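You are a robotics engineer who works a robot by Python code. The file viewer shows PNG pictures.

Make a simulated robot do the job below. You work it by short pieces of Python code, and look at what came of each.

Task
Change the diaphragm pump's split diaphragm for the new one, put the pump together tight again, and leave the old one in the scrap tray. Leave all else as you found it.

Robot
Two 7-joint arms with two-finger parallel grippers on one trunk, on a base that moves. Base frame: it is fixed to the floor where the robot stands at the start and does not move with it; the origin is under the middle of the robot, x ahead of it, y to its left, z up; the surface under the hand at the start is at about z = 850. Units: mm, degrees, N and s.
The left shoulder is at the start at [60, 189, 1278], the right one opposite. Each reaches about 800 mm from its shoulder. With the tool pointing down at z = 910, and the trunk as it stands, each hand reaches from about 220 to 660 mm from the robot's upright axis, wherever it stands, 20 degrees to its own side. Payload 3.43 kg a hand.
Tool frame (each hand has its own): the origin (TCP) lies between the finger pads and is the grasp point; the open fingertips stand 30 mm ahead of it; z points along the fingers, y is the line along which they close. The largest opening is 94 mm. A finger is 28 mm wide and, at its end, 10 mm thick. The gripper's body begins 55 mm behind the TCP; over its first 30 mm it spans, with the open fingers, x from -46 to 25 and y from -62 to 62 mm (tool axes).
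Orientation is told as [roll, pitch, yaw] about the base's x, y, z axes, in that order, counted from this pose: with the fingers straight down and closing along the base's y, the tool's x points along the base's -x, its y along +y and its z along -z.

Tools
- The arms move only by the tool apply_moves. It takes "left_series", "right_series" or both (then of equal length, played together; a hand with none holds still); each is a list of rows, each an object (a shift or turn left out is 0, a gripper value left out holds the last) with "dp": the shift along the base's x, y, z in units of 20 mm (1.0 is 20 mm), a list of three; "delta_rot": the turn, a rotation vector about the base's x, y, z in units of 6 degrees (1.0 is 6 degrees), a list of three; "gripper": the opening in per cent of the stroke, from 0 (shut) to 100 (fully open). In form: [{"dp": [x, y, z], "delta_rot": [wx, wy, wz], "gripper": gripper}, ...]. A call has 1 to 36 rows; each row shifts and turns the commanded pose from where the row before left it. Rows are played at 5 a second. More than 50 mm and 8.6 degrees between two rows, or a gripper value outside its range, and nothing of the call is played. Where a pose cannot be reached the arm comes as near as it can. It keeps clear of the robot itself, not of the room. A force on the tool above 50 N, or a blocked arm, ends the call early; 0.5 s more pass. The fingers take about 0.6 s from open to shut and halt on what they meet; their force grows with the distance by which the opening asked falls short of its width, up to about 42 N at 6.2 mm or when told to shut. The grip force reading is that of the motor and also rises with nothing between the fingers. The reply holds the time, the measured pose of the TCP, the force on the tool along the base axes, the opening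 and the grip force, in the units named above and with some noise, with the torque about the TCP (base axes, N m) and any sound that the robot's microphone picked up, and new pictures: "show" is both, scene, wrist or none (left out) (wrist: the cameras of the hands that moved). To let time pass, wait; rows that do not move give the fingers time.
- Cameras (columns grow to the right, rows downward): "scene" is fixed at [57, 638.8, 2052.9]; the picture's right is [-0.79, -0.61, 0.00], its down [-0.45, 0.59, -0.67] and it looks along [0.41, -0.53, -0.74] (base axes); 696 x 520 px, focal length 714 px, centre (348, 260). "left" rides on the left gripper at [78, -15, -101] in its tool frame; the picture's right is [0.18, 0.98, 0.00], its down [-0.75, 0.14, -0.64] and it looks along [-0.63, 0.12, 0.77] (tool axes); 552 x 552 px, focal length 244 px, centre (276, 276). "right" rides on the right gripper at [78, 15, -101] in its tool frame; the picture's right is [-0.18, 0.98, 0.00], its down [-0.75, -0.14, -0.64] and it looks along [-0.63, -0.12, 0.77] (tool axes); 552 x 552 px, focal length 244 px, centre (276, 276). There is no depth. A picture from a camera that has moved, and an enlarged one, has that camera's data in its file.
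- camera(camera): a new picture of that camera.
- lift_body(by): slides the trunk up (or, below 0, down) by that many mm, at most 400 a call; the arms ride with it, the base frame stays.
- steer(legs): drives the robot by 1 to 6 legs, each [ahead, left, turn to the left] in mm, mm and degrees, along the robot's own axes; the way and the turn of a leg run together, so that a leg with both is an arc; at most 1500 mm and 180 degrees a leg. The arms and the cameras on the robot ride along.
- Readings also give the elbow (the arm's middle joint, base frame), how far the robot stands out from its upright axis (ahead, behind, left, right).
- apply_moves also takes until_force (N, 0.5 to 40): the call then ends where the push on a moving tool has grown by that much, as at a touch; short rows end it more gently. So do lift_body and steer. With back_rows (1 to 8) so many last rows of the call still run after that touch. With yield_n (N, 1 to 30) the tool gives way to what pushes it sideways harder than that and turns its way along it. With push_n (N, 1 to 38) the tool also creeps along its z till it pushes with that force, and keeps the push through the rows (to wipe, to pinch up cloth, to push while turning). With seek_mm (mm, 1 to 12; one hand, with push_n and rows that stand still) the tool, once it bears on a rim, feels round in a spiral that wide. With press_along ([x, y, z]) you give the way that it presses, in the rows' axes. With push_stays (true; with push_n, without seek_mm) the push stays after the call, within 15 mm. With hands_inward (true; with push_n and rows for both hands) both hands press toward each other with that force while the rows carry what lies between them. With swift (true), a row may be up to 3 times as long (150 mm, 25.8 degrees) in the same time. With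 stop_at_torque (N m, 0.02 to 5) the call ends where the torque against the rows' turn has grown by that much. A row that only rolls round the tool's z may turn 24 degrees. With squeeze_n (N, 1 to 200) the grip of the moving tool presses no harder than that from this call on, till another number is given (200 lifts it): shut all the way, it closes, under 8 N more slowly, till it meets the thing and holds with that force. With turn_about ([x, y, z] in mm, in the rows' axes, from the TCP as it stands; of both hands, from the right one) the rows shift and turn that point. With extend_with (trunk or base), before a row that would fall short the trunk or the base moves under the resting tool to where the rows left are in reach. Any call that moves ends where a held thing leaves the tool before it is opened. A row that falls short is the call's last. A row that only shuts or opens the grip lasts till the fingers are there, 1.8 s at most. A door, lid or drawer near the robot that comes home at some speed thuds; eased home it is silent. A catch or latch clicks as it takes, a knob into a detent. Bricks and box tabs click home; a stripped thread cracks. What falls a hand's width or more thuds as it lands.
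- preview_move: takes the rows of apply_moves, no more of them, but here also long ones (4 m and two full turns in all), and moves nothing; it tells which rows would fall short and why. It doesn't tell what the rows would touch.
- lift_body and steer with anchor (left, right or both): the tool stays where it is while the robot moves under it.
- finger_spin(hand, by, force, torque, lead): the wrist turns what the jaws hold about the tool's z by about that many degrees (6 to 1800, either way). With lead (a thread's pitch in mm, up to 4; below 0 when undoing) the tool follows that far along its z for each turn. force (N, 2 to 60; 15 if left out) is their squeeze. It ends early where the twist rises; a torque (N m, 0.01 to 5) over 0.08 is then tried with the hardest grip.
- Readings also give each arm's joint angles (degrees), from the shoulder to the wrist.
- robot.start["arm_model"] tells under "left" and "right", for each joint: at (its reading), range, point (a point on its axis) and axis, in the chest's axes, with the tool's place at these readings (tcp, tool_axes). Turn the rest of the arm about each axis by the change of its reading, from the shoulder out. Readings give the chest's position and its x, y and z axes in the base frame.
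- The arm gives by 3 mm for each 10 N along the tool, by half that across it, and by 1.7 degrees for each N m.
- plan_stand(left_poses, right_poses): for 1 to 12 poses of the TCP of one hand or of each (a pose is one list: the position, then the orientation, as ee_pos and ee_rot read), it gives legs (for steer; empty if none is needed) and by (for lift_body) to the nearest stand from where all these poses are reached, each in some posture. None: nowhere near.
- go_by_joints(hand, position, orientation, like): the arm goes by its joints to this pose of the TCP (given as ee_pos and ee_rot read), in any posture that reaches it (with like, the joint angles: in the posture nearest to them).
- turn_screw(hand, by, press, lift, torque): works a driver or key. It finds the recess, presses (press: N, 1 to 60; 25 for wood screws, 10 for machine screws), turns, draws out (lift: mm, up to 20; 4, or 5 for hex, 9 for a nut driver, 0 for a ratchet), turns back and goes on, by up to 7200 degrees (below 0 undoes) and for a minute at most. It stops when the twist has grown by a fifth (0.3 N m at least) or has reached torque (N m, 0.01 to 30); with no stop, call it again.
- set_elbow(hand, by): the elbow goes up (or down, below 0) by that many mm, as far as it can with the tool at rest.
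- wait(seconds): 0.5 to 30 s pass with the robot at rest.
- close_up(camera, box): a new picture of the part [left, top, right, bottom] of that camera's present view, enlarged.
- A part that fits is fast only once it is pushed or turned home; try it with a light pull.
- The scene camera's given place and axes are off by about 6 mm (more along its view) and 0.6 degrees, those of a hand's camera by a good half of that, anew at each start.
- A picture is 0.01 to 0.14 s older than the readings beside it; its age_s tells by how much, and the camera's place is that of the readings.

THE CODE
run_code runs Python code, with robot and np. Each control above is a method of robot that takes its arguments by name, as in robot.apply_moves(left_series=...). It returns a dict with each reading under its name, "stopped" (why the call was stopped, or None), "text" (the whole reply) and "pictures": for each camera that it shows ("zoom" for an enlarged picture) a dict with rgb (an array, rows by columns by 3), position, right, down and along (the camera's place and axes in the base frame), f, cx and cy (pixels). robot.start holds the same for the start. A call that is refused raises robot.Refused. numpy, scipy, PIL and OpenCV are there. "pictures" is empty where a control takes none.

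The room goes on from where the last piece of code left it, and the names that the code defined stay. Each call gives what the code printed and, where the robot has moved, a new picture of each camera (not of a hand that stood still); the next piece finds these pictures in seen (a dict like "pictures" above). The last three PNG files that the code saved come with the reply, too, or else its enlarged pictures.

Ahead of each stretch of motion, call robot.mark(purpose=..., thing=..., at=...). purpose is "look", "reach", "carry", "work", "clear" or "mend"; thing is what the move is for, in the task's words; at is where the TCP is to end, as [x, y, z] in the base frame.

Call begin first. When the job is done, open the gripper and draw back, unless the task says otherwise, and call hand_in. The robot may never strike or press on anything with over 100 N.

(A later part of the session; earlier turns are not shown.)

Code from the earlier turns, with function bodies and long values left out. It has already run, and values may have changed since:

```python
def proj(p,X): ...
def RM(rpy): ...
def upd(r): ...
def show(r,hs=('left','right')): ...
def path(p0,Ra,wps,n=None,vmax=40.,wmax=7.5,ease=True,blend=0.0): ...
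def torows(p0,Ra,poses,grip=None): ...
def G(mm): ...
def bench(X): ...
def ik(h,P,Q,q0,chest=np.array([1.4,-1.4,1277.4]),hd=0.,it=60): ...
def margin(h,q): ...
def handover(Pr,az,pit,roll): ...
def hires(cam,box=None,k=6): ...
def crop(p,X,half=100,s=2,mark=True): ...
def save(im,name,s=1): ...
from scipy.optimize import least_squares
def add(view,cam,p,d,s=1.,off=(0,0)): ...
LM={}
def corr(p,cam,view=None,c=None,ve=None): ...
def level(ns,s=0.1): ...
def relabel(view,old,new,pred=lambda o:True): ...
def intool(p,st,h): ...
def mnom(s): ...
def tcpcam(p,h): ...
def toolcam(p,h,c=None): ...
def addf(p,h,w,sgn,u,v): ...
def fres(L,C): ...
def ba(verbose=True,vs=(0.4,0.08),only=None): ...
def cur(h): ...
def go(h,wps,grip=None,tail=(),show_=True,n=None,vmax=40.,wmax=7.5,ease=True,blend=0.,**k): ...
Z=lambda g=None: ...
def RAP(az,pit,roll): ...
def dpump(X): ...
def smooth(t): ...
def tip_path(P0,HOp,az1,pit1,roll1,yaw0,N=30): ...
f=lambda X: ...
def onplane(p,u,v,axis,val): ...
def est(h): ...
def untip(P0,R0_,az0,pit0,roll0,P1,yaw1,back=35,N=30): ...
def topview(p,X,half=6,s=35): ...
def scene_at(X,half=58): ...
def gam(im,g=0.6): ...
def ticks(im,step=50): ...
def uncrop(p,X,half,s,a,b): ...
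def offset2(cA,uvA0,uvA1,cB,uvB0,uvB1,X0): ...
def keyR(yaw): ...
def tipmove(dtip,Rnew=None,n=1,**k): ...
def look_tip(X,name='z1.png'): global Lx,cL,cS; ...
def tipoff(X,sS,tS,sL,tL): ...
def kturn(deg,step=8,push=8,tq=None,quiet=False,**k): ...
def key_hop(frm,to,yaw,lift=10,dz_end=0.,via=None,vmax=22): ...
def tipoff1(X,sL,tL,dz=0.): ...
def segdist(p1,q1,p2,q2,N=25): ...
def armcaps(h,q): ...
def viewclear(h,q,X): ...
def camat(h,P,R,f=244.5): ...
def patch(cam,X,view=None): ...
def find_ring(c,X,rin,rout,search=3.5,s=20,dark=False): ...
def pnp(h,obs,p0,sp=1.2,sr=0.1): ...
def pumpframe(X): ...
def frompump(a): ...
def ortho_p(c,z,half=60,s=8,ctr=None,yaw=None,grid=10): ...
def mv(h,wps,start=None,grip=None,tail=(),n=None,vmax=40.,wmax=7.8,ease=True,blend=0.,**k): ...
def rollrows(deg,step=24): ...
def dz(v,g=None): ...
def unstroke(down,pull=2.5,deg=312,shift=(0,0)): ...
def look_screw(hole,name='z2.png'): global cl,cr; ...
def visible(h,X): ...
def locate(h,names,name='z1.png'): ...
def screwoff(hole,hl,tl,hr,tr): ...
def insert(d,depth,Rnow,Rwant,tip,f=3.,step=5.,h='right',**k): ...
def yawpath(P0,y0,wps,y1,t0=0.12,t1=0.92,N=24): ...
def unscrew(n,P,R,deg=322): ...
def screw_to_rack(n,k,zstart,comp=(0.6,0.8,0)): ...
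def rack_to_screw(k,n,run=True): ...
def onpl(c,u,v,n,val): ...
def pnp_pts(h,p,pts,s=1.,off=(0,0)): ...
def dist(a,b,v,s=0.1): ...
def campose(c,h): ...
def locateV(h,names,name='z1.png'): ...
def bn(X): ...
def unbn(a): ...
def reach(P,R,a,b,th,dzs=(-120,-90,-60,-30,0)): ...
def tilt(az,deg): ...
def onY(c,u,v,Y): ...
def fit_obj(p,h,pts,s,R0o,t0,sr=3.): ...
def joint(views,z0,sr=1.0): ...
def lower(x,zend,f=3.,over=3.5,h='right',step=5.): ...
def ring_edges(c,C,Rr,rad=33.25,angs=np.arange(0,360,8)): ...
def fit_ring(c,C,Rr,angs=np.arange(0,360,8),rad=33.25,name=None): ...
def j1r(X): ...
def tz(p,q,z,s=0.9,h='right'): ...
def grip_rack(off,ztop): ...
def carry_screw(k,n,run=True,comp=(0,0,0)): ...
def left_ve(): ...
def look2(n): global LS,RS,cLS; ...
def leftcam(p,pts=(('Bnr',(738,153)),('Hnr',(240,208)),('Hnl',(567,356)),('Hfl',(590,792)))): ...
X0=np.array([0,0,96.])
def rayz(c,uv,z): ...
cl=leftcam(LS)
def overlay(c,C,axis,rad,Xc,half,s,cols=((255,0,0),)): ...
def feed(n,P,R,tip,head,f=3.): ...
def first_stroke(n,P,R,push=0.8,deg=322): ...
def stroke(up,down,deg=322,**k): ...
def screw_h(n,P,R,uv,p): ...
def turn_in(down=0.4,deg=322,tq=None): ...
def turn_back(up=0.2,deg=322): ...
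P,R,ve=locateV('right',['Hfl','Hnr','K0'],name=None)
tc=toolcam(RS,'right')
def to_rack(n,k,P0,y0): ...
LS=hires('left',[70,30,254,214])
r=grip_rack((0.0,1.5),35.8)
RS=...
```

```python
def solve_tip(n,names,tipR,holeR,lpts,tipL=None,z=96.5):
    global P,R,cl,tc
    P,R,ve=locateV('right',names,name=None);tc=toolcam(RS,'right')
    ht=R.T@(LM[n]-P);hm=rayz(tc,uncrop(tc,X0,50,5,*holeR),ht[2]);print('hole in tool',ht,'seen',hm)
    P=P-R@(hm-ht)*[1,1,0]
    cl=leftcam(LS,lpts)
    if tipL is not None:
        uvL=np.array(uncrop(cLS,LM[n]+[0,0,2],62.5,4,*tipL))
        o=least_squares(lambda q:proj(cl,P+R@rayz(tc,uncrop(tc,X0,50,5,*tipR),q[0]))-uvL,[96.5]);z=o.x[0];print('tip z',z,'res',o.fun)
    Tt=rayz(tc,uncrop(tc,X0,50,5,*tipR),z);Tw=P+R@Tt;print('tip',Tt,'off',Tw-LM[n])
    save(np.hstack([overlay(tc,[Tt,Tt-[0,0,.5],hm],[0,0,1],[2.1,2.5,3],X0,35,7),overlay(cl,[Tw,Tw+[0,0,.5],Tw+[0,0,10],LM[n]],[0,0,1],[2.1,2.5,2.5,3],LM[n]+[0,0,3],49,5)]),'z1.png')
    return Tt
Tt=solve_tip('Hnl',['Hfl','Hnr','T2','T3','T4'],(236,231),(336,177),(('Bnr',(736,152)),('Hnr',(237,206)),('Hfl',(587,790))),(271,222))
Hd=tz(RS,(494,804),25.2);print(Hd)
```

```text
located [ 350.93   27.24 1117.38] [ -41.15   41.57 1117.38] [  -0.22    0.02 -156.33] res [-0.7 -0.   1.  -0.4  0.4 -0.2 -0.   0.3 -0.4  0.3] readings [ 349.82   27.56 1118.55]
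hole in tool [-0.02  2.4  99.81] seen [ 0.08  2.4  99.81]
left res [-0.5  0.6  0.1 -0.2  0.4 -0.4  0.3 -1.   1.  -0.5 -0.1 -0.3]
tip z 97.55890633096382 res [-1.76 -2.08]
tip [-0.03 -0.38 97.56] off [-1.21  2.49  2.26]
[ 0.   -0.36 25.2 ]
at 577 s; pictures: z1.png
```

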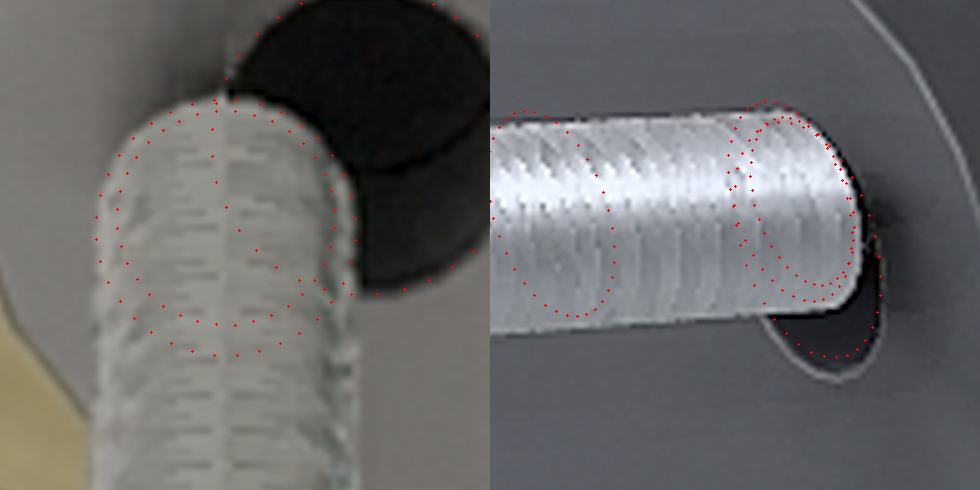

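```python
def feed(n,P,R,tip,head,f=3.):
    dirw=R@((tip-head)/np.linalg.norm(tip-head));w=np.degrees(np.cross(dirw,[0,0,-1.]))
    d=P+R@tip-LM[n];print('tip off',d,'tilt fix',w)
    total=d[2]+(tip[2]-head[2])-9.8
    rows=[{'dp':[-d[0]/20,-d[1]/20,-max(0,d[2]-2)/20],'delta_rot':(w/6).tolist()}]
    d2=min(d[2],2);first=d2+3;rest=total-(d[2]-d2)-first-4;m=int(np.ceil(rest/5))
    rows+=[dz(-first/2)]*2+[dz(-rest/m)]*m+[dz(-2.2),dz(-1.2),dz(-0.8),dz(-0.6),dz(-0.5)]
    r=upd(robot.apply_moves(right_series=rows,turn_about=(R@tip).tolist(),until_force=f));show(r,('right',))
    print('expected end z',P[2]-total,'rows',len(rows))
    return r,w
r,wfix=feed('Hnl',P,R,Tt+[0.1,0,-0.3],Hd)
RS=hires('right',[184,138,368,322]);save(RS,'z1.png',0.9)
LS=hires('left',[70,30,254,214]);save(LS,'z3.png',0.9)
P,R,ve=locateV('right',['Hfl','Hnr','T2','T3','T4'],name=None)
print('hole in tool',R.T@(LM['Hnl']-P),R.T@(LM['Hnl']+[0,0,9]-P))
```

```text
tip off [-1.12  2.53  2.56] tilt fix [-0.24 -0.03 -0.  ]
t 579.3 stopped: stopped in row 8 (right hand): the force on the tool changed by as much as was asked; the commanded pose now lies on the row's line, as far along as the tool got
  right [352.0, 24.5, 1097.0] [0.3, 0.0, -156.4] F [-0.5, 0.1, 0.8] T [0.0, 0.0, -0.02] w 6.9 gf 42.5 j [-42.4, 14.0, 32.2, 102.2, -0.3, 31.5, -160.9]
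expected end z 1052.5567100797339 rows 20
located [ 351.75   24.15 1096.16] [ -39.67   38.74 1096.16] [   0.27    0.03 -156.32] res [-0.4 -0.   0.5 -0.4  0.6 -0.2  0.1  0.3 -0.5  0.4] readings [ 351.36   24.49 1096.41]
hole in tool [ 0.46 -1.51 78.59] [ 0.46 -1.47 69.59]
at 579 s; pictures: scene, right, z1.png, z3.png
```

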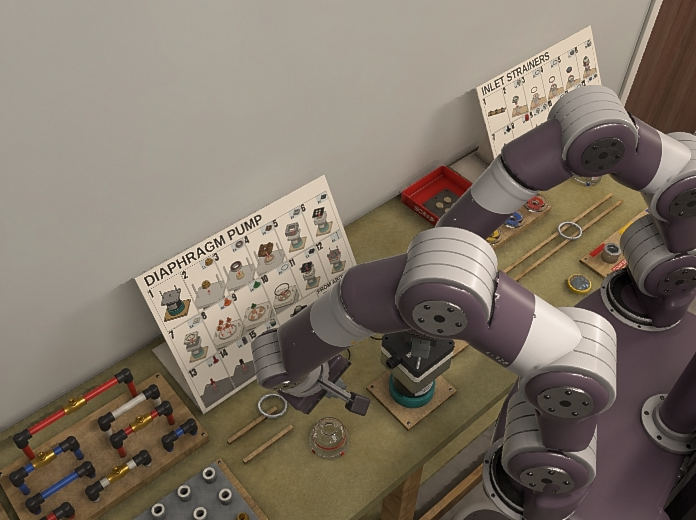

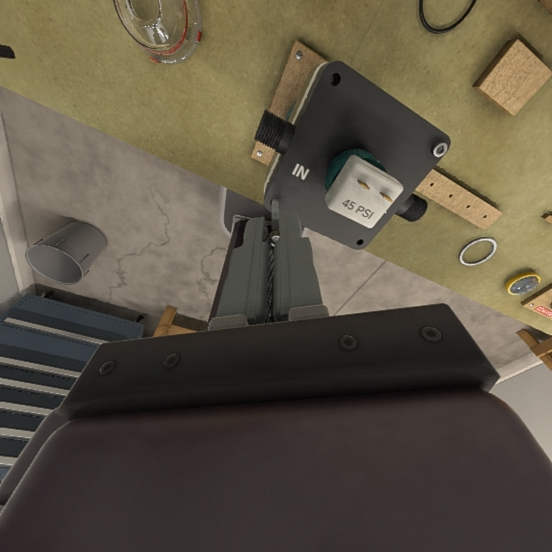

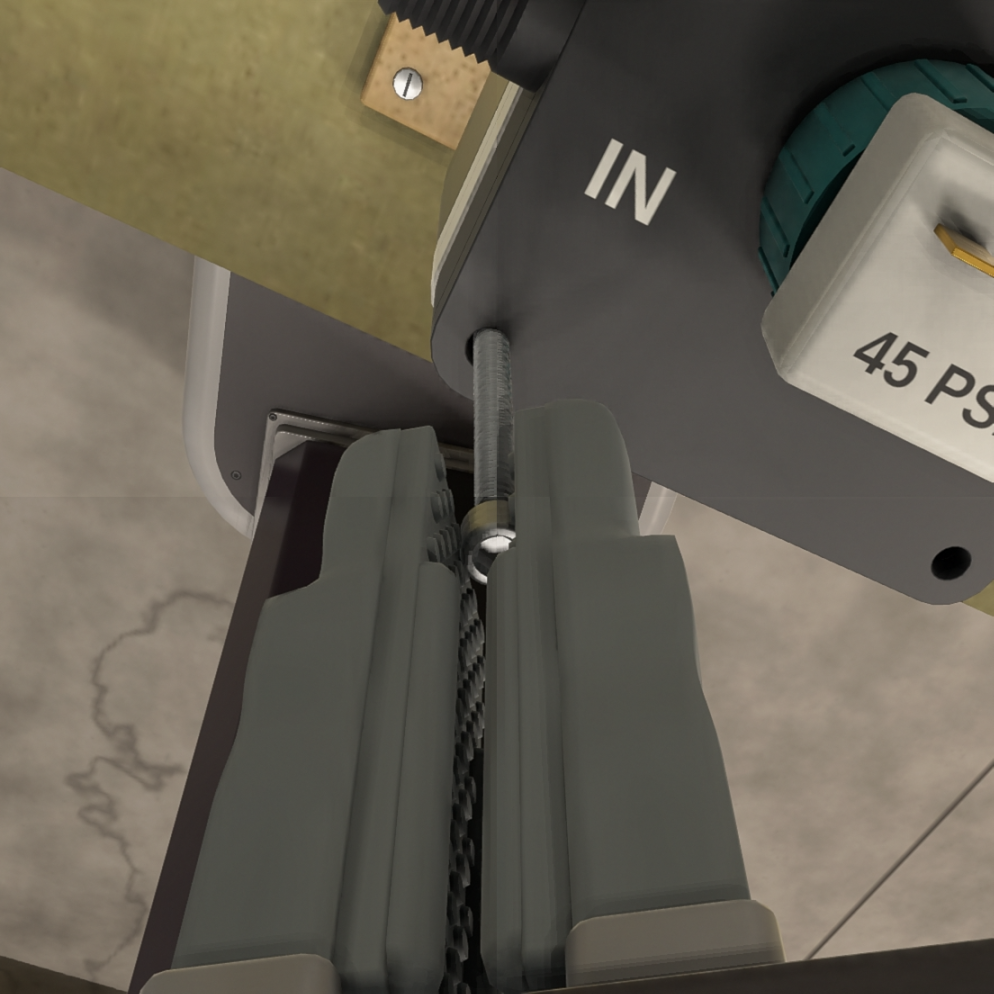

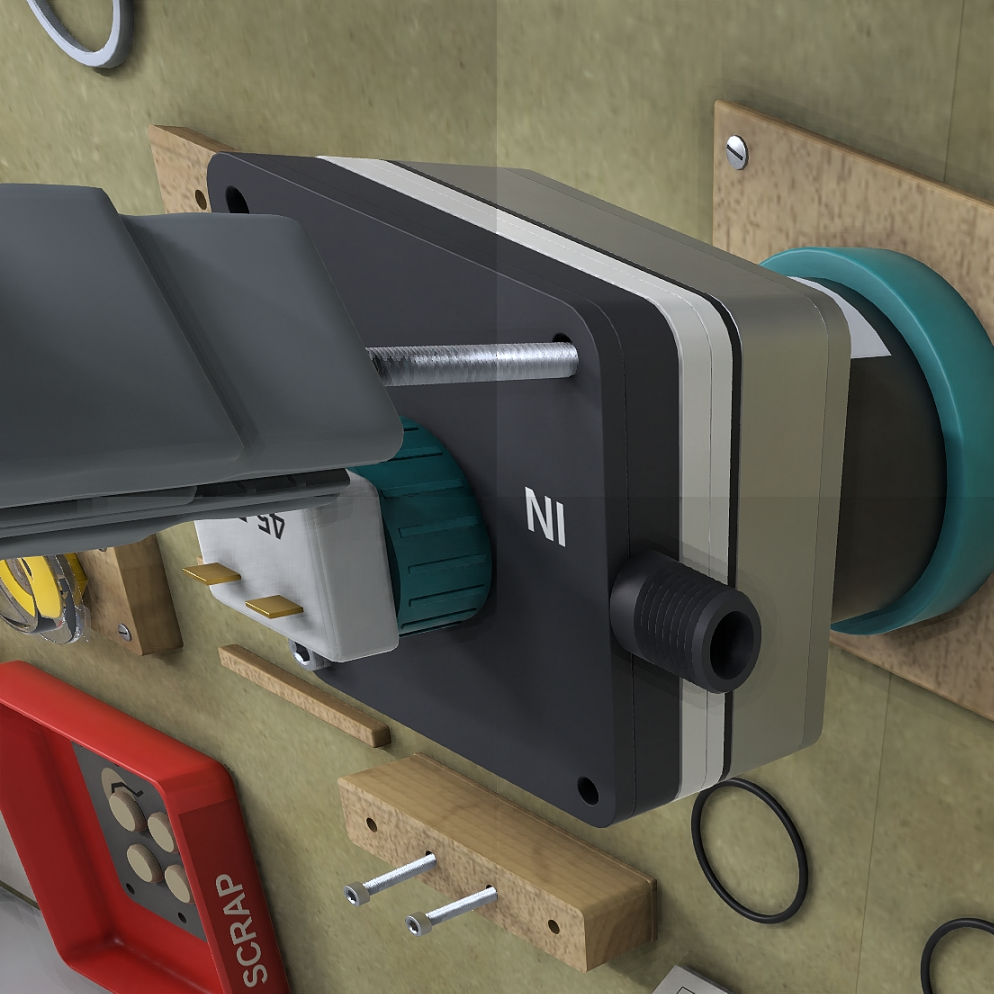

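```python
def feed_on(n,P,R,head,f=3.):
    s=R.T@(LM[n]-P);d=R@np.array([s[0]-head[0],s[1]-head[1],0])
    w=np.degrees(np.cross(R[:,2],[0,0,-1.]))
    total=P[2]-head[2]-(LM[n][2]+9.8);print(d,w,total)
    rows=[{'dp':[d[0]/20,d[1]/20,0.3/20],'delta_rot':(w/6).tolist()},dz(-1.5),dz(-2)]
    rest=total+0.3-3.5-4;m=int(np.ceil(rest/5))
    rows+=[dz(-rest/m)]*m+[dz(-2.2),dz(-1.2),dz(-0.8),dz(-0.6),dz(-0.5)]
    r=upd(robot.apply_moves(right_series=rows,turn_about=(R@np.array([0,0,s[2]])).tolist(),until_force=f));show(r,('right',))
    print('expected end z',P[2]-total,'rows',len(rows));return r
r=feed_on('Hnl',P,R,Hd)
RS=hires('right',[184,138,368,322]);save(RS,'z1.png',0.9)
P,R,ve=locateV('right',['Hfl','Hnr','T2','T3','T4'],name='z2.png')
print('hole in tool',R.T@(LM['Hnl']-P),R.T@(LM['Hnl']+[0,0,9]-P))
```

```text
[-0.04  1.24 -0.01] [0.24 0.13 0.  ] 43.59944097331845
t 582.8 stopped: stopped in row 15 (right hand): the force on the tool changed by as much as was asked; the commanded pose now lies on the row's line, as far along as the tool got
  right [353.0, 26.2, 1054.2] [-0.4, -0.1, -156.4] F [1.5, 0.2, -0.9] T [0.03, -0.05, -0.01] w 6.6 gf 42.1 j [-42.3, 19.5, 35.2, 99.9, 0.7, 25.2, -162.0]
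expected end z 1052.5588922514 rows 16
located [ 352.51   25.87 1052.52] [ -39.31   40.58 1052.52] [  -0.24   -0.17 -156.27] res [-0.2  0.1 -0.  -0.1  0.9 -0.3  0.3  0.1 -0.6  0.2] readings [ 352.94   25.97 1053.11]
hole in tool [-0.79  0.27 34.96] [-0.81  0.24 25.96]
at 583 s; pictures: scene, right, z1.png, z2.png
```

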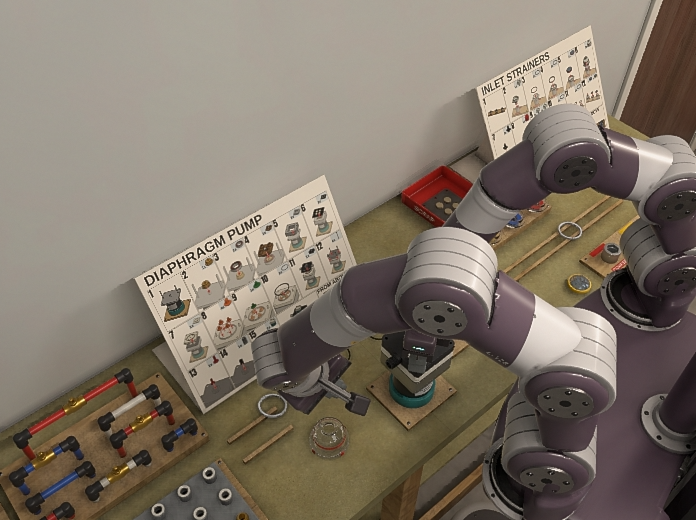

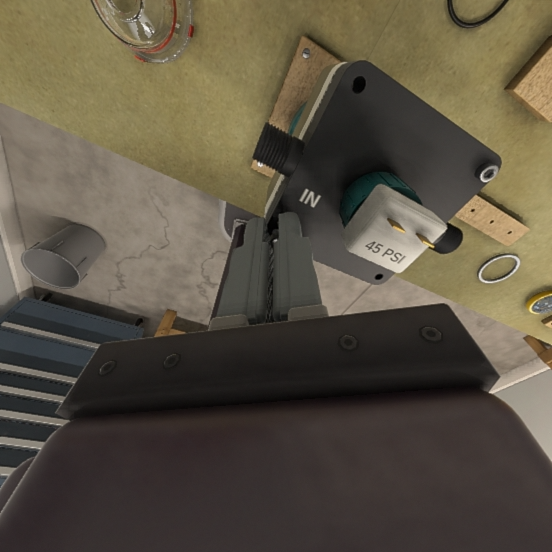

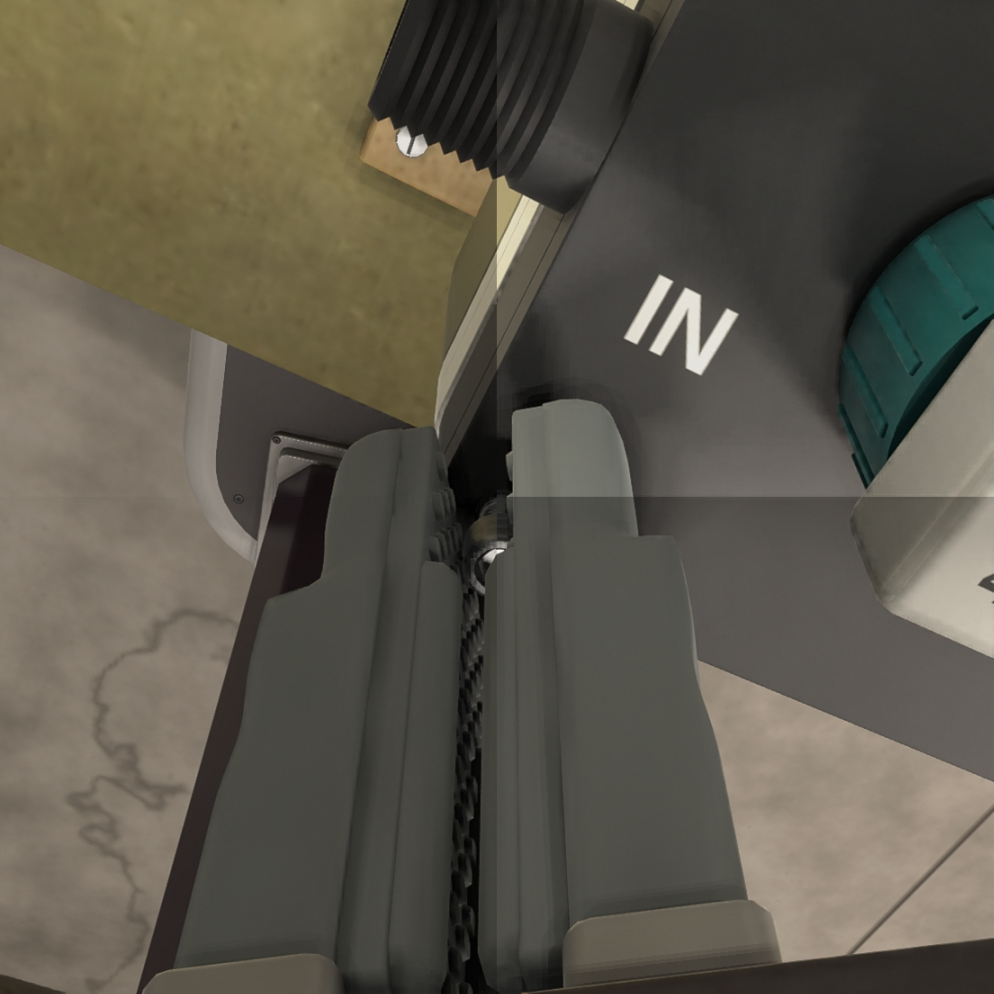

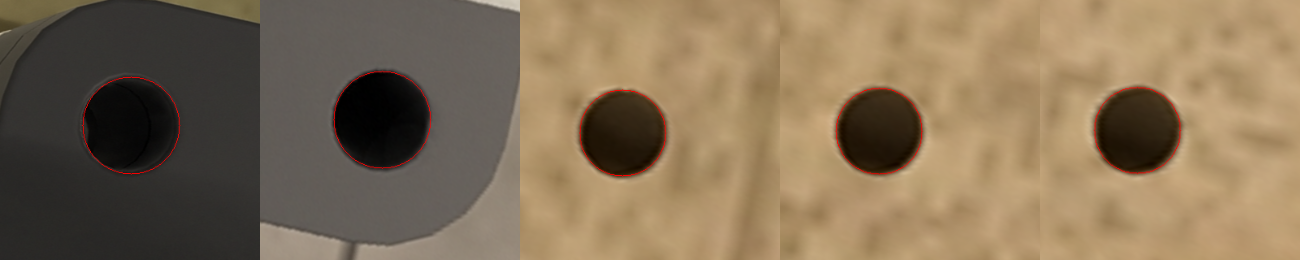

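```python
r=first_stroke('Hnl',P,R)
F=np.array(r['right_force'])
if not r['stopped']:
    rows=[{'dp':[F[0]*0.07/20,F[1]*0.07/20,-0.2/20],'gripper':G(15)}]+rollrows(322)+[Z()]
    r=upd(robot.apply_moves(right_series=rows));show(r,('right',))
    RS=hires('right',[184,138,368,322])
    P,R,ve=locateV('right',['Hfl','Hnr','T2','T3','T4'],name=None)
    print('hole in tool',R.T@(LM['Hnl']-P))
    save(gam(crop(toolcam(RS,'right'),np.array([0,0,28.]),80,5,mark=False),0.6),'z1.png')
```

```text
t 586.2 stopped: None
  right [353.3, 28.0, 1051.4] [0.0, 0.4, -119.0] F [-1.5, 6.9, -4.5] T [0.14, 0.03, 0.04] w 6.6 gf 41.9 j [-42.3, 19.5, 35.6, 100.1, 0.8, 24.3, 160.5]
t 591.3 stopped: None
  right [352.8, 24.9, 1053.3] [0.0, -0.1, -156.5] F [0.6, -0.1, 0.0] T [0.01, -0.02, -0.01] w 14.6 gf 0.1 j [-42.4, 19.3, 35.7, 99.9, 0.0, 25.1, -161.2]
located [ 351.36   24.8  1051.8 ] [ -40.2    39.28 1051.8 ] [   0.17   -0.13 -156.37] res [-0.7 -0.   1.  -0.3  0.7 -0.1  0.1  0.3 -0.5  0.4] readings [ 351.75   24.85 1052.31]
hole in tool [ 0.67 -0.49 34.24]
at 591 s; pictures: scene, right, z1.png
```

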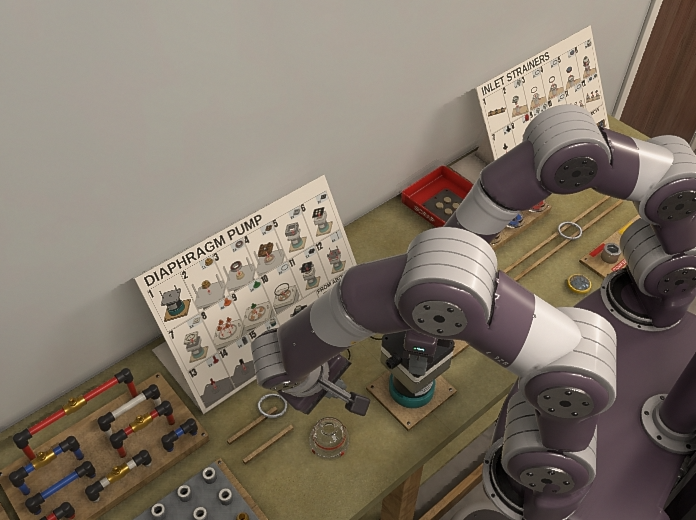

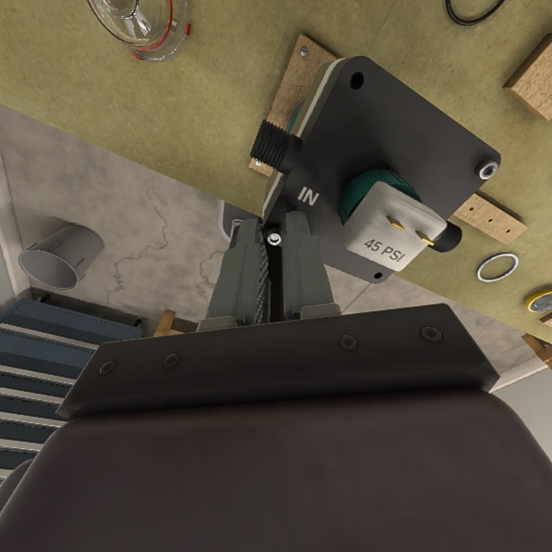

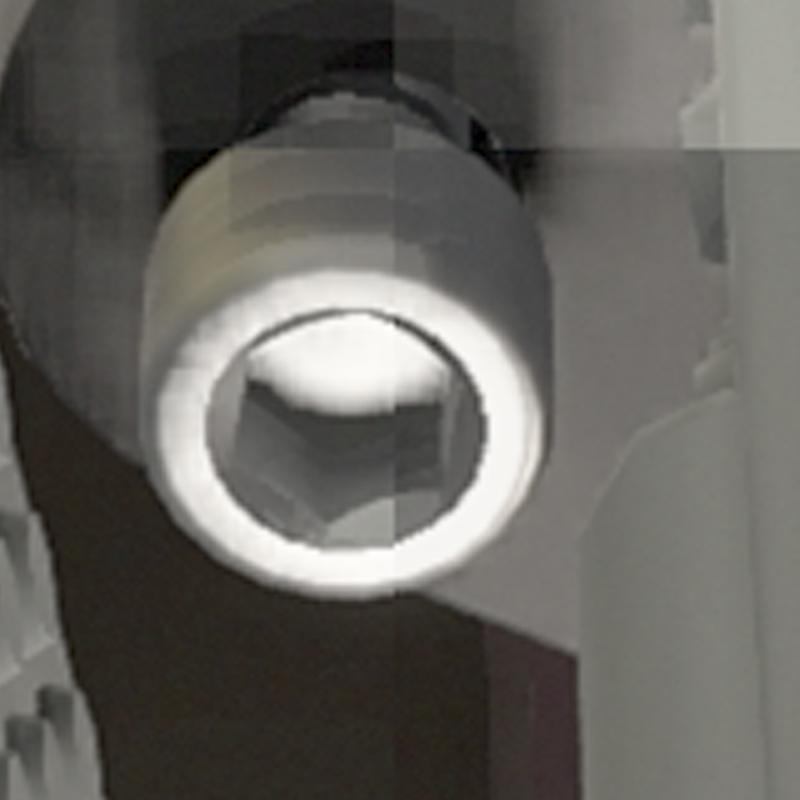

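```python
tc=toolcam(RS,'right')
h1=screw_h('Hnl',P,R,np.array(uncrop(tc,np.array([0,0,28.]),80,5,346,430)),RS)
def run_in(n,P,R,h1):
    s=R.T@(LM[n]-P);d=R@np.array([s[0],s[1],0])*0.8
    nfree=int((h1-5-0.75)/0.716)      # strokes that surely do not seat it
    net=(P[2]-0.4-1048.7)/max(1,np.ceil((h1-5)/0.716)-1)
    print('free strokes',nfree,'net',net)
    r=upd(robot.apply_moves(right_series=[{'dp':[d[0]/20,d[1]/20,0]},Z(0),dz(-0.4)]+rollrows(-322)));show(r,('right',))
    for i in range(nfree-1):
        if r['stopped']: return r
        r=stroke(0.4-net,0.4)
    for i in range(3):
        if r['stopped']: return r
        turn_back(0.4-(net if i<2 else 0));r=turn_in(tq=0.1)
    return r
r=run_in('Hnl',P,R,h1)
```

```text
head top over the pump head [8.31] res [4.71 0.03] in tool [ 0.65 -0.46 25.94]
free strokes 3 net 0.6757277151661469
t 595.3 stopped: None
  right [351.7, 27.2, 1051.0] [-0.1, 0.4, -118.6] F [-0.6, 2.8, 0.6] T [0.11, 0.02, -0.01] w 6.4 gf 42.0 j [-42.3, 19.5, 35.7, 100.2, 0.8, 24.3, 160.1]
t 603.0 stopped: None
  right [352.1, 27.2, 1051.8] [0.0, 0.2, -118.7] F [-1.5, 3.9, 0.7] T [0.08, -0.02, -0.02] w 7.4 gf 41.9 j [-42.5, 19.5, 35.8, 99.7, 0.2, 24.7, 161.1]
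t 610.9 stopped: None
  right [352.4, 26.3, 1050.2] [-0.3, 0.2, -118.7] F [-1.3, 3.5, -0.1] T [0.12, 0.01, 0.02] w 6.3 gf 42.4 j [-42.3, 19.9, 35.6, 99.8, 0.8, 24.7, 160.2]
t 618.7 stopped: None
  right [351.6, 26.5, 1049.1] [0.0, 0.1, -118.6] F [-0.1, 1.4, -0.1] T [0.09, 0.04, 0.0] w 6.5 gf 42.2 j [-42.5, 19.9, 35.8, 99.6, 0.1, 24.5, 161.0]
t 626.2 stopped: stopped in row 14 (right hand): the torque grew by the amount asked; the commanded pose is now the measured one
  right [352.6, 25.1, 1049.3] [-0.4, 0.2, -59.5] F [-1.4, -0.2, -1.0] T [-0.03, 0.04, -0.02] w 6.8 gf 42.0 j [-42.2, 20.3, 35.4, 99.5, 0.8, 25.2, 101.0]
at 626 s; pictures: scene, right
```

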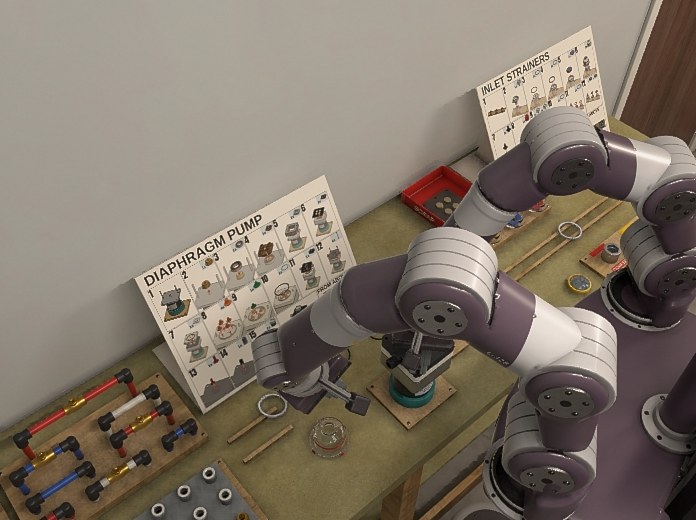

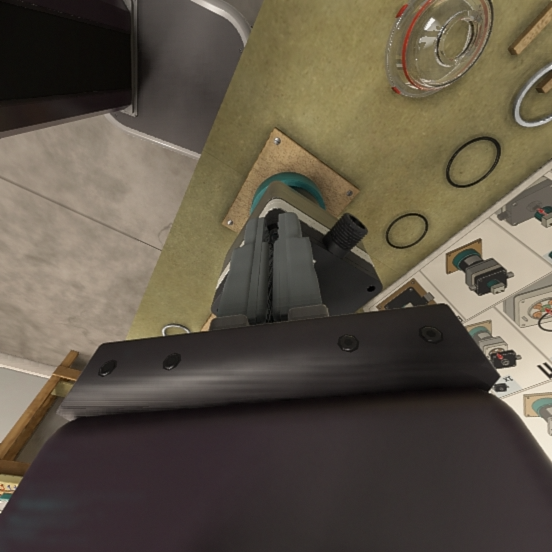

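```python
robot.mark(purpose='clear',thing='head screw nl',at=(LM['Hnl']+[0,0,65]).tolist())
r=upd(robot.apply_moves(right_series=[Z(G(16))]))
r=to_rack('Hnl','K2',np.array([351.9,25.2,1048.9]),-59.5)
RS=hires('right',[184,138,368,322]);save(RS,'z1.png',0.9)
LS=hires('left',[70,30,254,214]);save(LS,'z3.png',0.9)
```

```text
clear [11, 22, 19, 21, 23, 25, 32, 51, 55, 67, 83, 104, 122, 144, 161, 168, 170]
19 every row is in reach
t 631.4 stopped: None
  right [535.9, -236.8, 963.0] [-0.1, 0.2, -12.0] F [-0.5, 0.3, 0.0] T [0.02, -0.01, -0.01] w 15.3 gf 0.0 j [3.1, 47.0, 29.4, 74.0, -0.4, 29.7, 9.2]
at 631 s; pictures: scene, right, z1.png, z3.png
```

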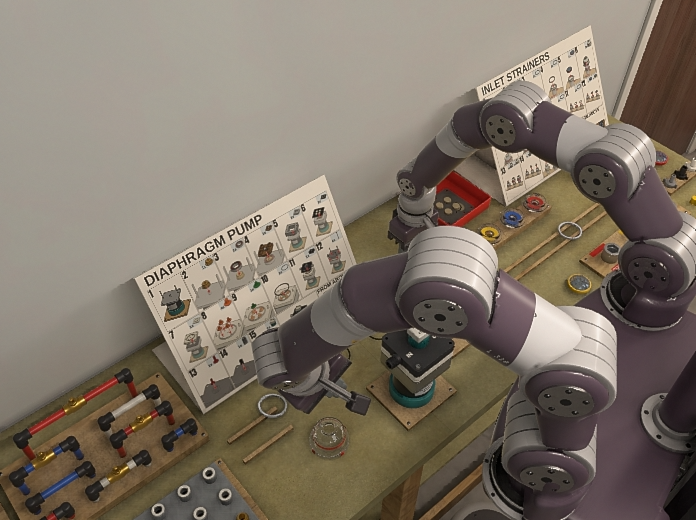

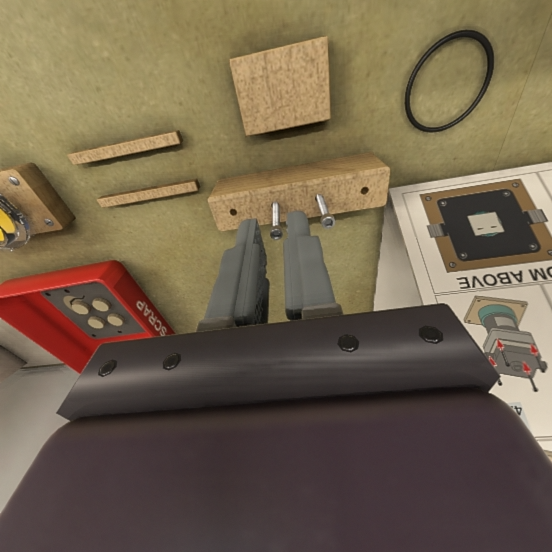

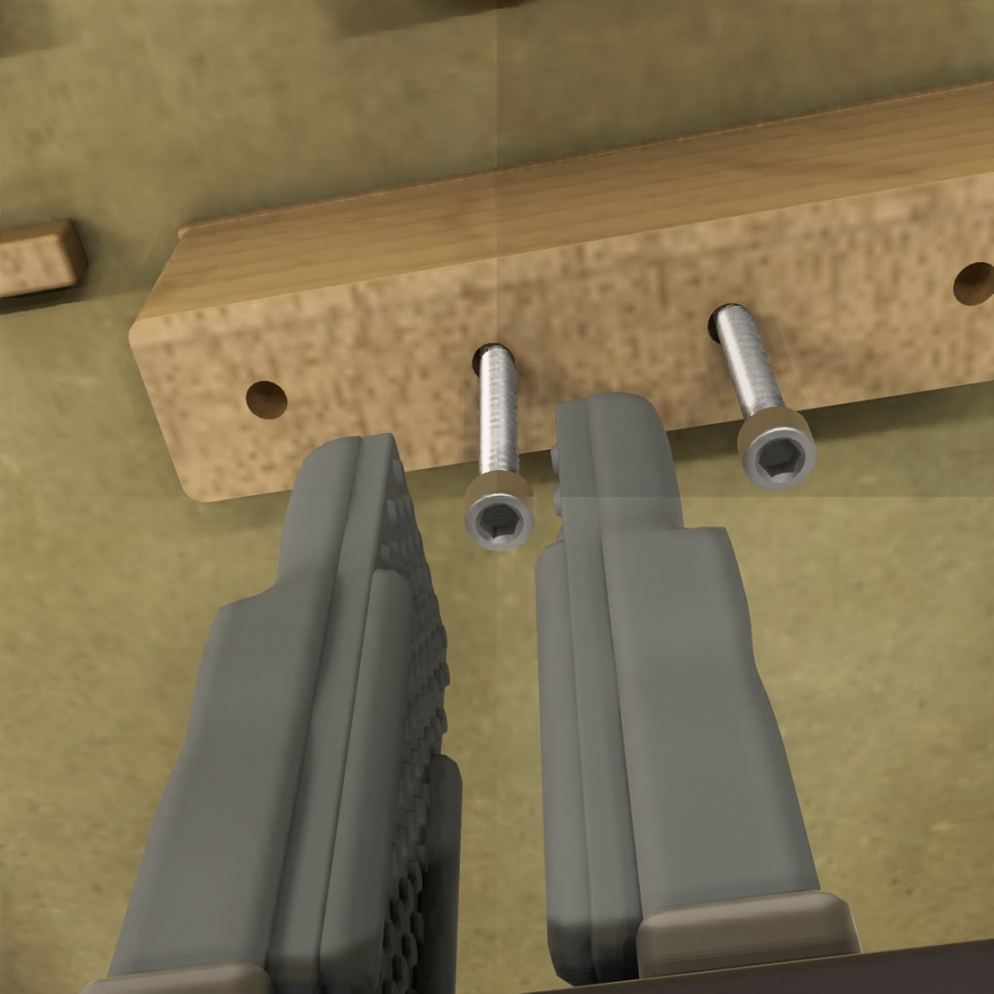

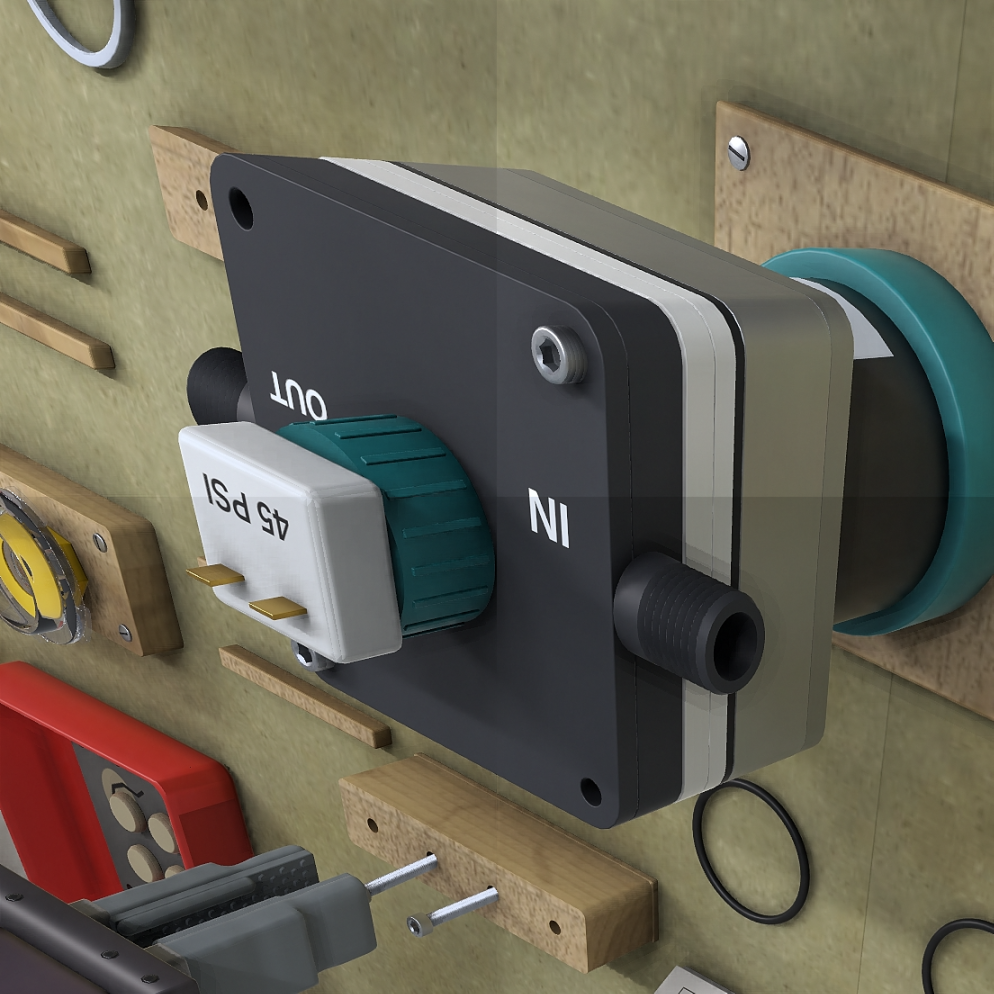

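```python
P,R,ve=locateV('right',['K0','K3'],name=None);print(R.T@(LM['K2']-P))
for z in(72,73,74): print(tz(RS,(494,362),z),np.linalg.norm(tz(RS,(266,400),z)-tz(RS,(975,284),z)))
for z in(32,34,36): print(tz(RS,(500,522),z),tz(RS,(778,460),z))
save(crop(RS,(500/.9,450/.9),130,3.6,mark=False),'z1.png')
```

```text
located [ 535.97 -235.97  963.87] [ 196.97 -174.8   963.87] [ -0.2   0.2 -12. ] res [ 0.2  0.2 -0.2 -0.2] readings [ 535.98 -236.58  962.99]
[ 0.44 -0.66 73.96]
[ 1.38 -0.33 72.  ] 94.87604296786888
[ 0.95 -0.42 73.  ] 95.43633783516857
[ 0.52 -0.51 74.  ] 95.99663270246826
[ 0.05  0.3  32.  ] [ 2.1  31.24 32.  ]
[-1.1   0.08 34.  ] [ 0.99 31.5  34.  ]
[-2.25 -0.13 36.  ] [-0.13 31.76 36.  ]
at 631 s; pictures: z1.png
```

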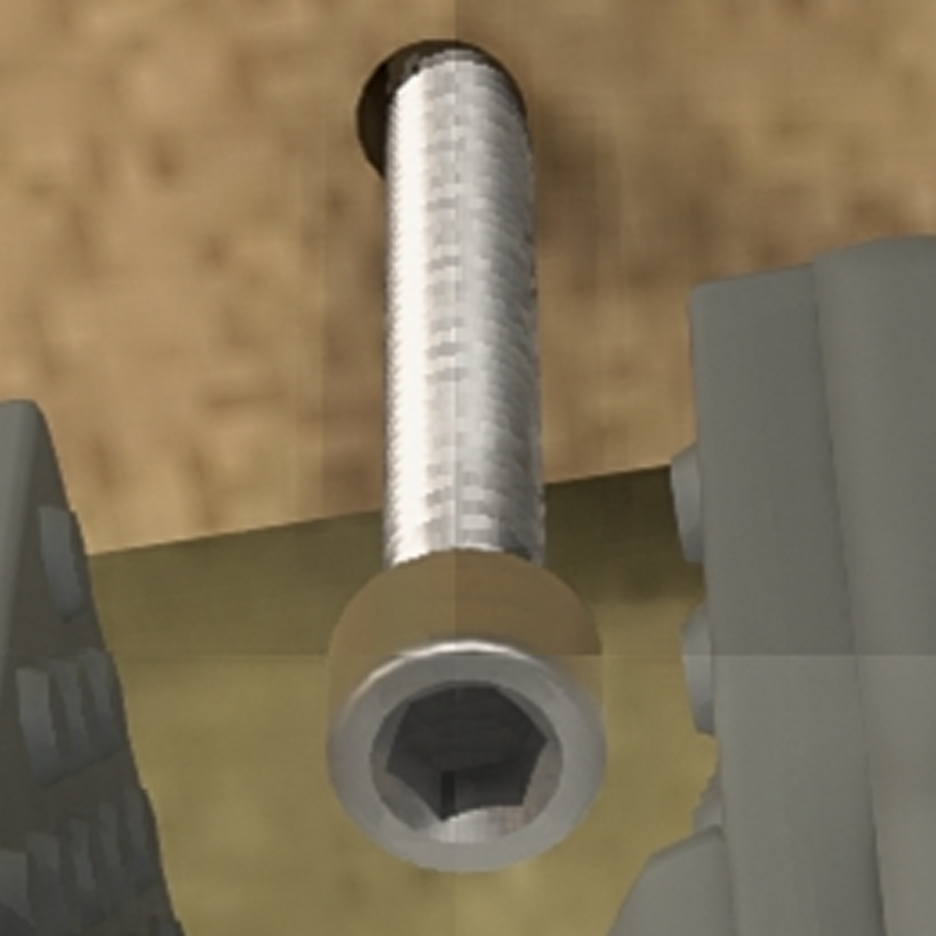

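```python
r=grip_rack((-0.9,-0.2),36.8)
if 6<r['right_width']<9:
    y1=carry_screw('K2','Hfl',comp=np.array([-1.2,-1.8,1.6]))
    if y1 is not None:
        RS=hires('right',[184,92,368,276]);save(RS,'z1.png',0.9)
        look2('Hfl')
        print(robot.preview_move(right_series=[dz(-67)]+rollrows(-322))['text'])
```

```text
t 633.1 stopped: None
  right [537.1, -237.1, 952.2] [-0.2, 0.1, -12.0] F [1.2, 0.0, 0.4] T [-0.02, -0.02, 0.01] w 7.3 gf 41.5 j [3.1, 48.9, 29.6, 72.8, -0.5, 28.8, 9.3]
tip clear [197, 197, 197, 197, 192, 186, 176, 162, 148, 135, 121, 108, 95, 83, 68, 56, 45, 35, 26, 17, 6, 0]
24 every row is in reach
t 638.7 stopped: None
  right [430.9, 5.5, 1119.1] [-0.2, 0.3, -165.9] F [0.2, 1.0, 0.0] T [0.02, -0.01, 0.0] w 7.3 gf 42.0 j [-32.8, 20.2, 27.4, 91.9, 0.1, 40.1, -161.4]
every row is in reach
at 639 s; pictures: scene, right, z1.png, z2.png, z3.png
```

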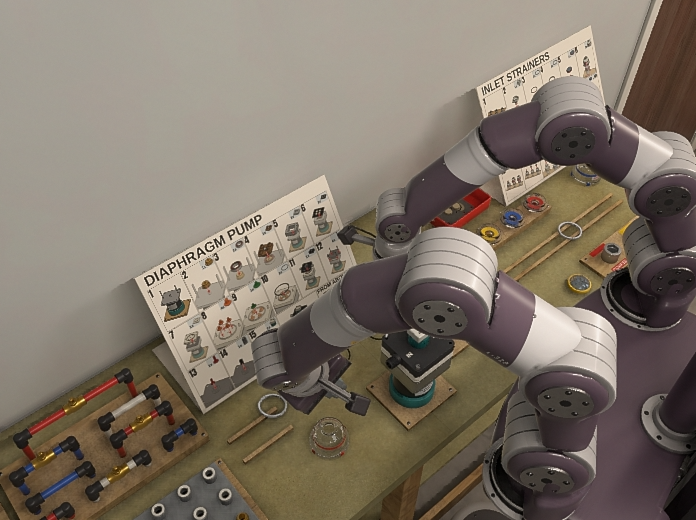

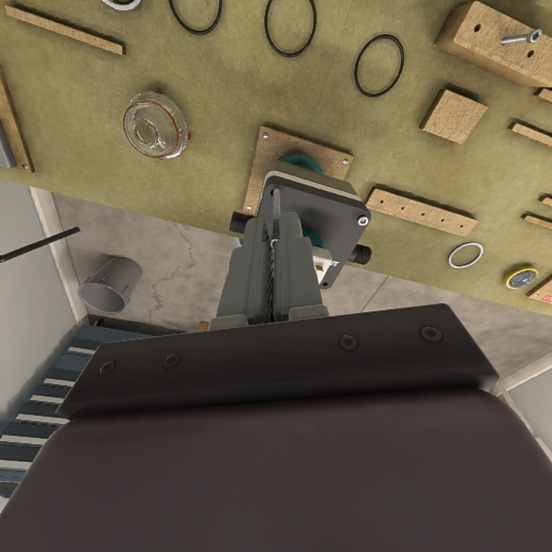

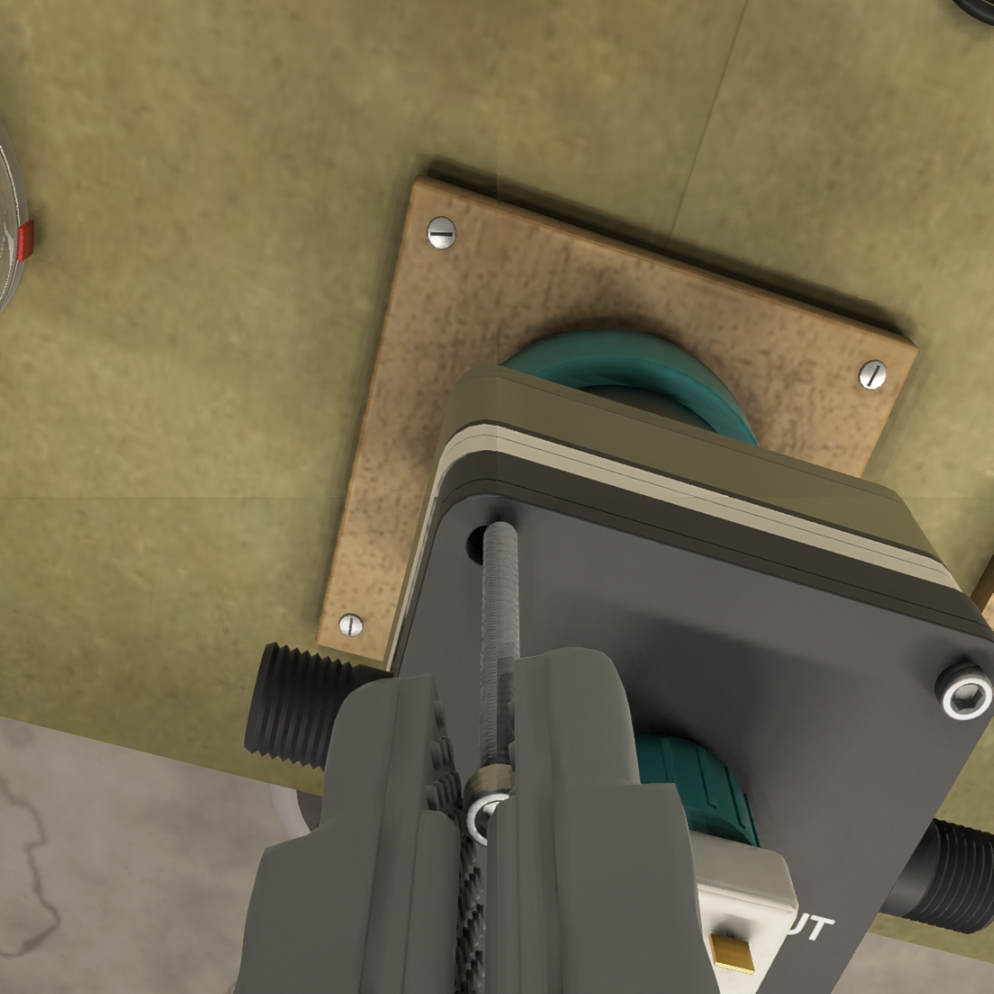

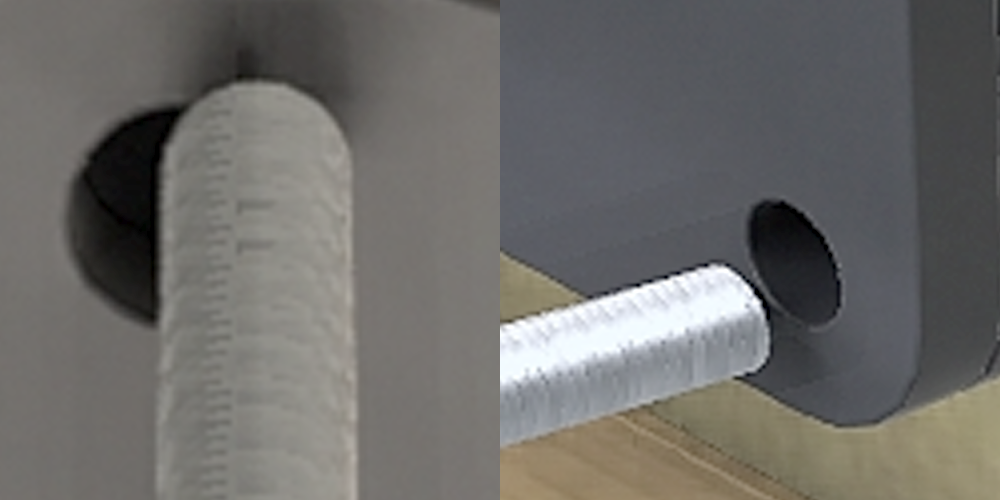

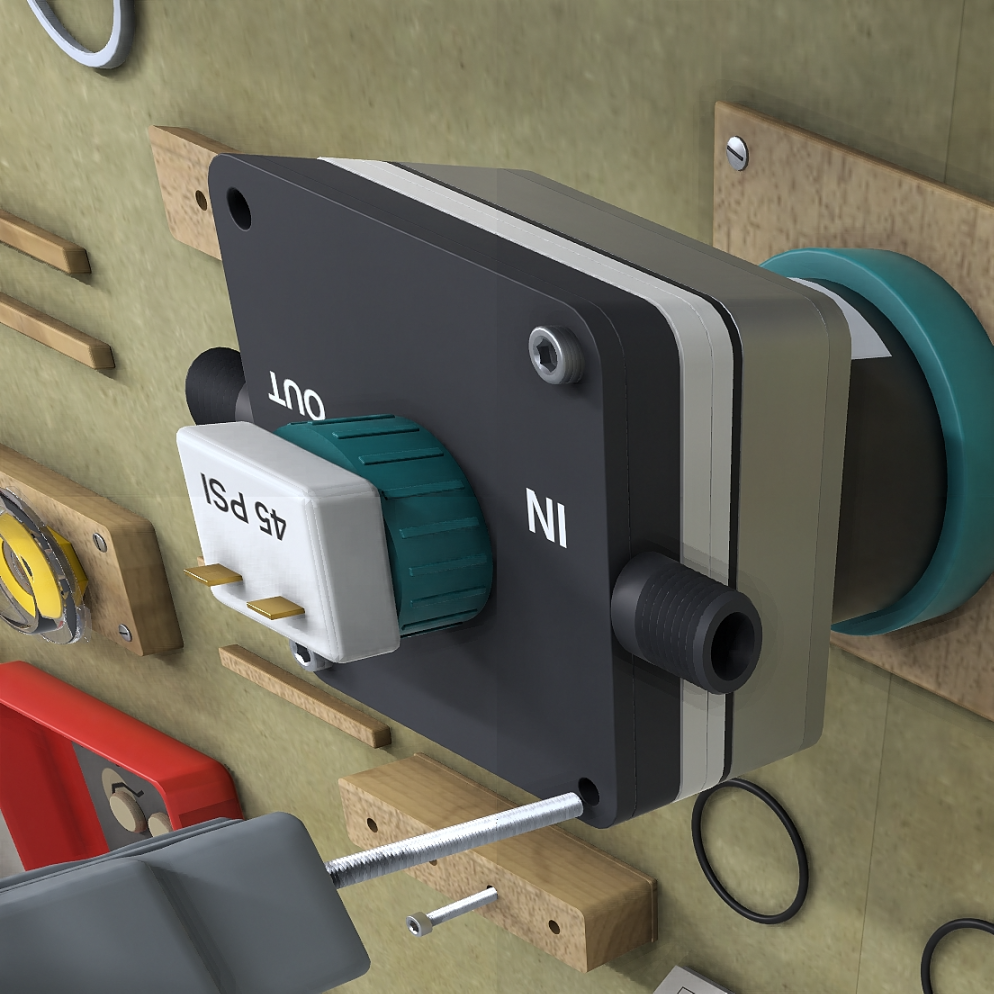

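```python
hq=(np.array(uncrop(cLS,LM['Hfl']+[0,0,2],62.5,4,296,265))*0.9-0.5)
Tt=solve_tip('Hfl',['Hnr','T0','T1','T2','T3','T4','K0','K3'],(256,168),(180,215),(('Bnr',(737,153)),('Hnr',(239,208)),('Hfl',tuple(hq))),(233,318))
def solve_head(headR,shankL):
    def f(x):
        Hd=tz(RS,headR,x[0]);Q=Hd+(Tt-Hd)*x[1]
        return proj(cl,P+R@Q)-(np.array(shankL)+.5)/.9
    o=least_squares(f,[24,0.15]);Hd=tz(RS,headR,o.x[0]);print('head',Hd,o.x,o.fun);return Hd
Hd=solve_head((497,819),(340,873.5))
save(crop(LS,(370/.9,865/.9),60,6),'z2.png')
```

```text
located [ 430.14    5.63 1116.92] [  40.87   37.8  1116.92] [  -0.07    0.32 -165.95] res [ 0.2 -0.1 -0.6  0.2  0.   0.2  0.2 -0.1  0.2  0.1 -0.1  0.1 -0.1 -0.2] readings [ 430.22    5.6  1117.68]
hole in tool [-0.32 -2.19 99.38] seen [-0.01 -1.93 99.38]
left res [-0.5  0.5  0.2 -0.2  0.  -0.4 -0.6 -1.4  0.6 -0.3 -0.5 -0.2]
tip z 96.67879887261812 res [0.87 0.86]
tip [ 1.89  0.53 96.68] off [ 2.43 -1.93  2.71]
head [-1.44 -0.3  24.42] [24.42  0.2 ] [0. 0.]
at 639 s; pictures: z1.png, z2.png
```

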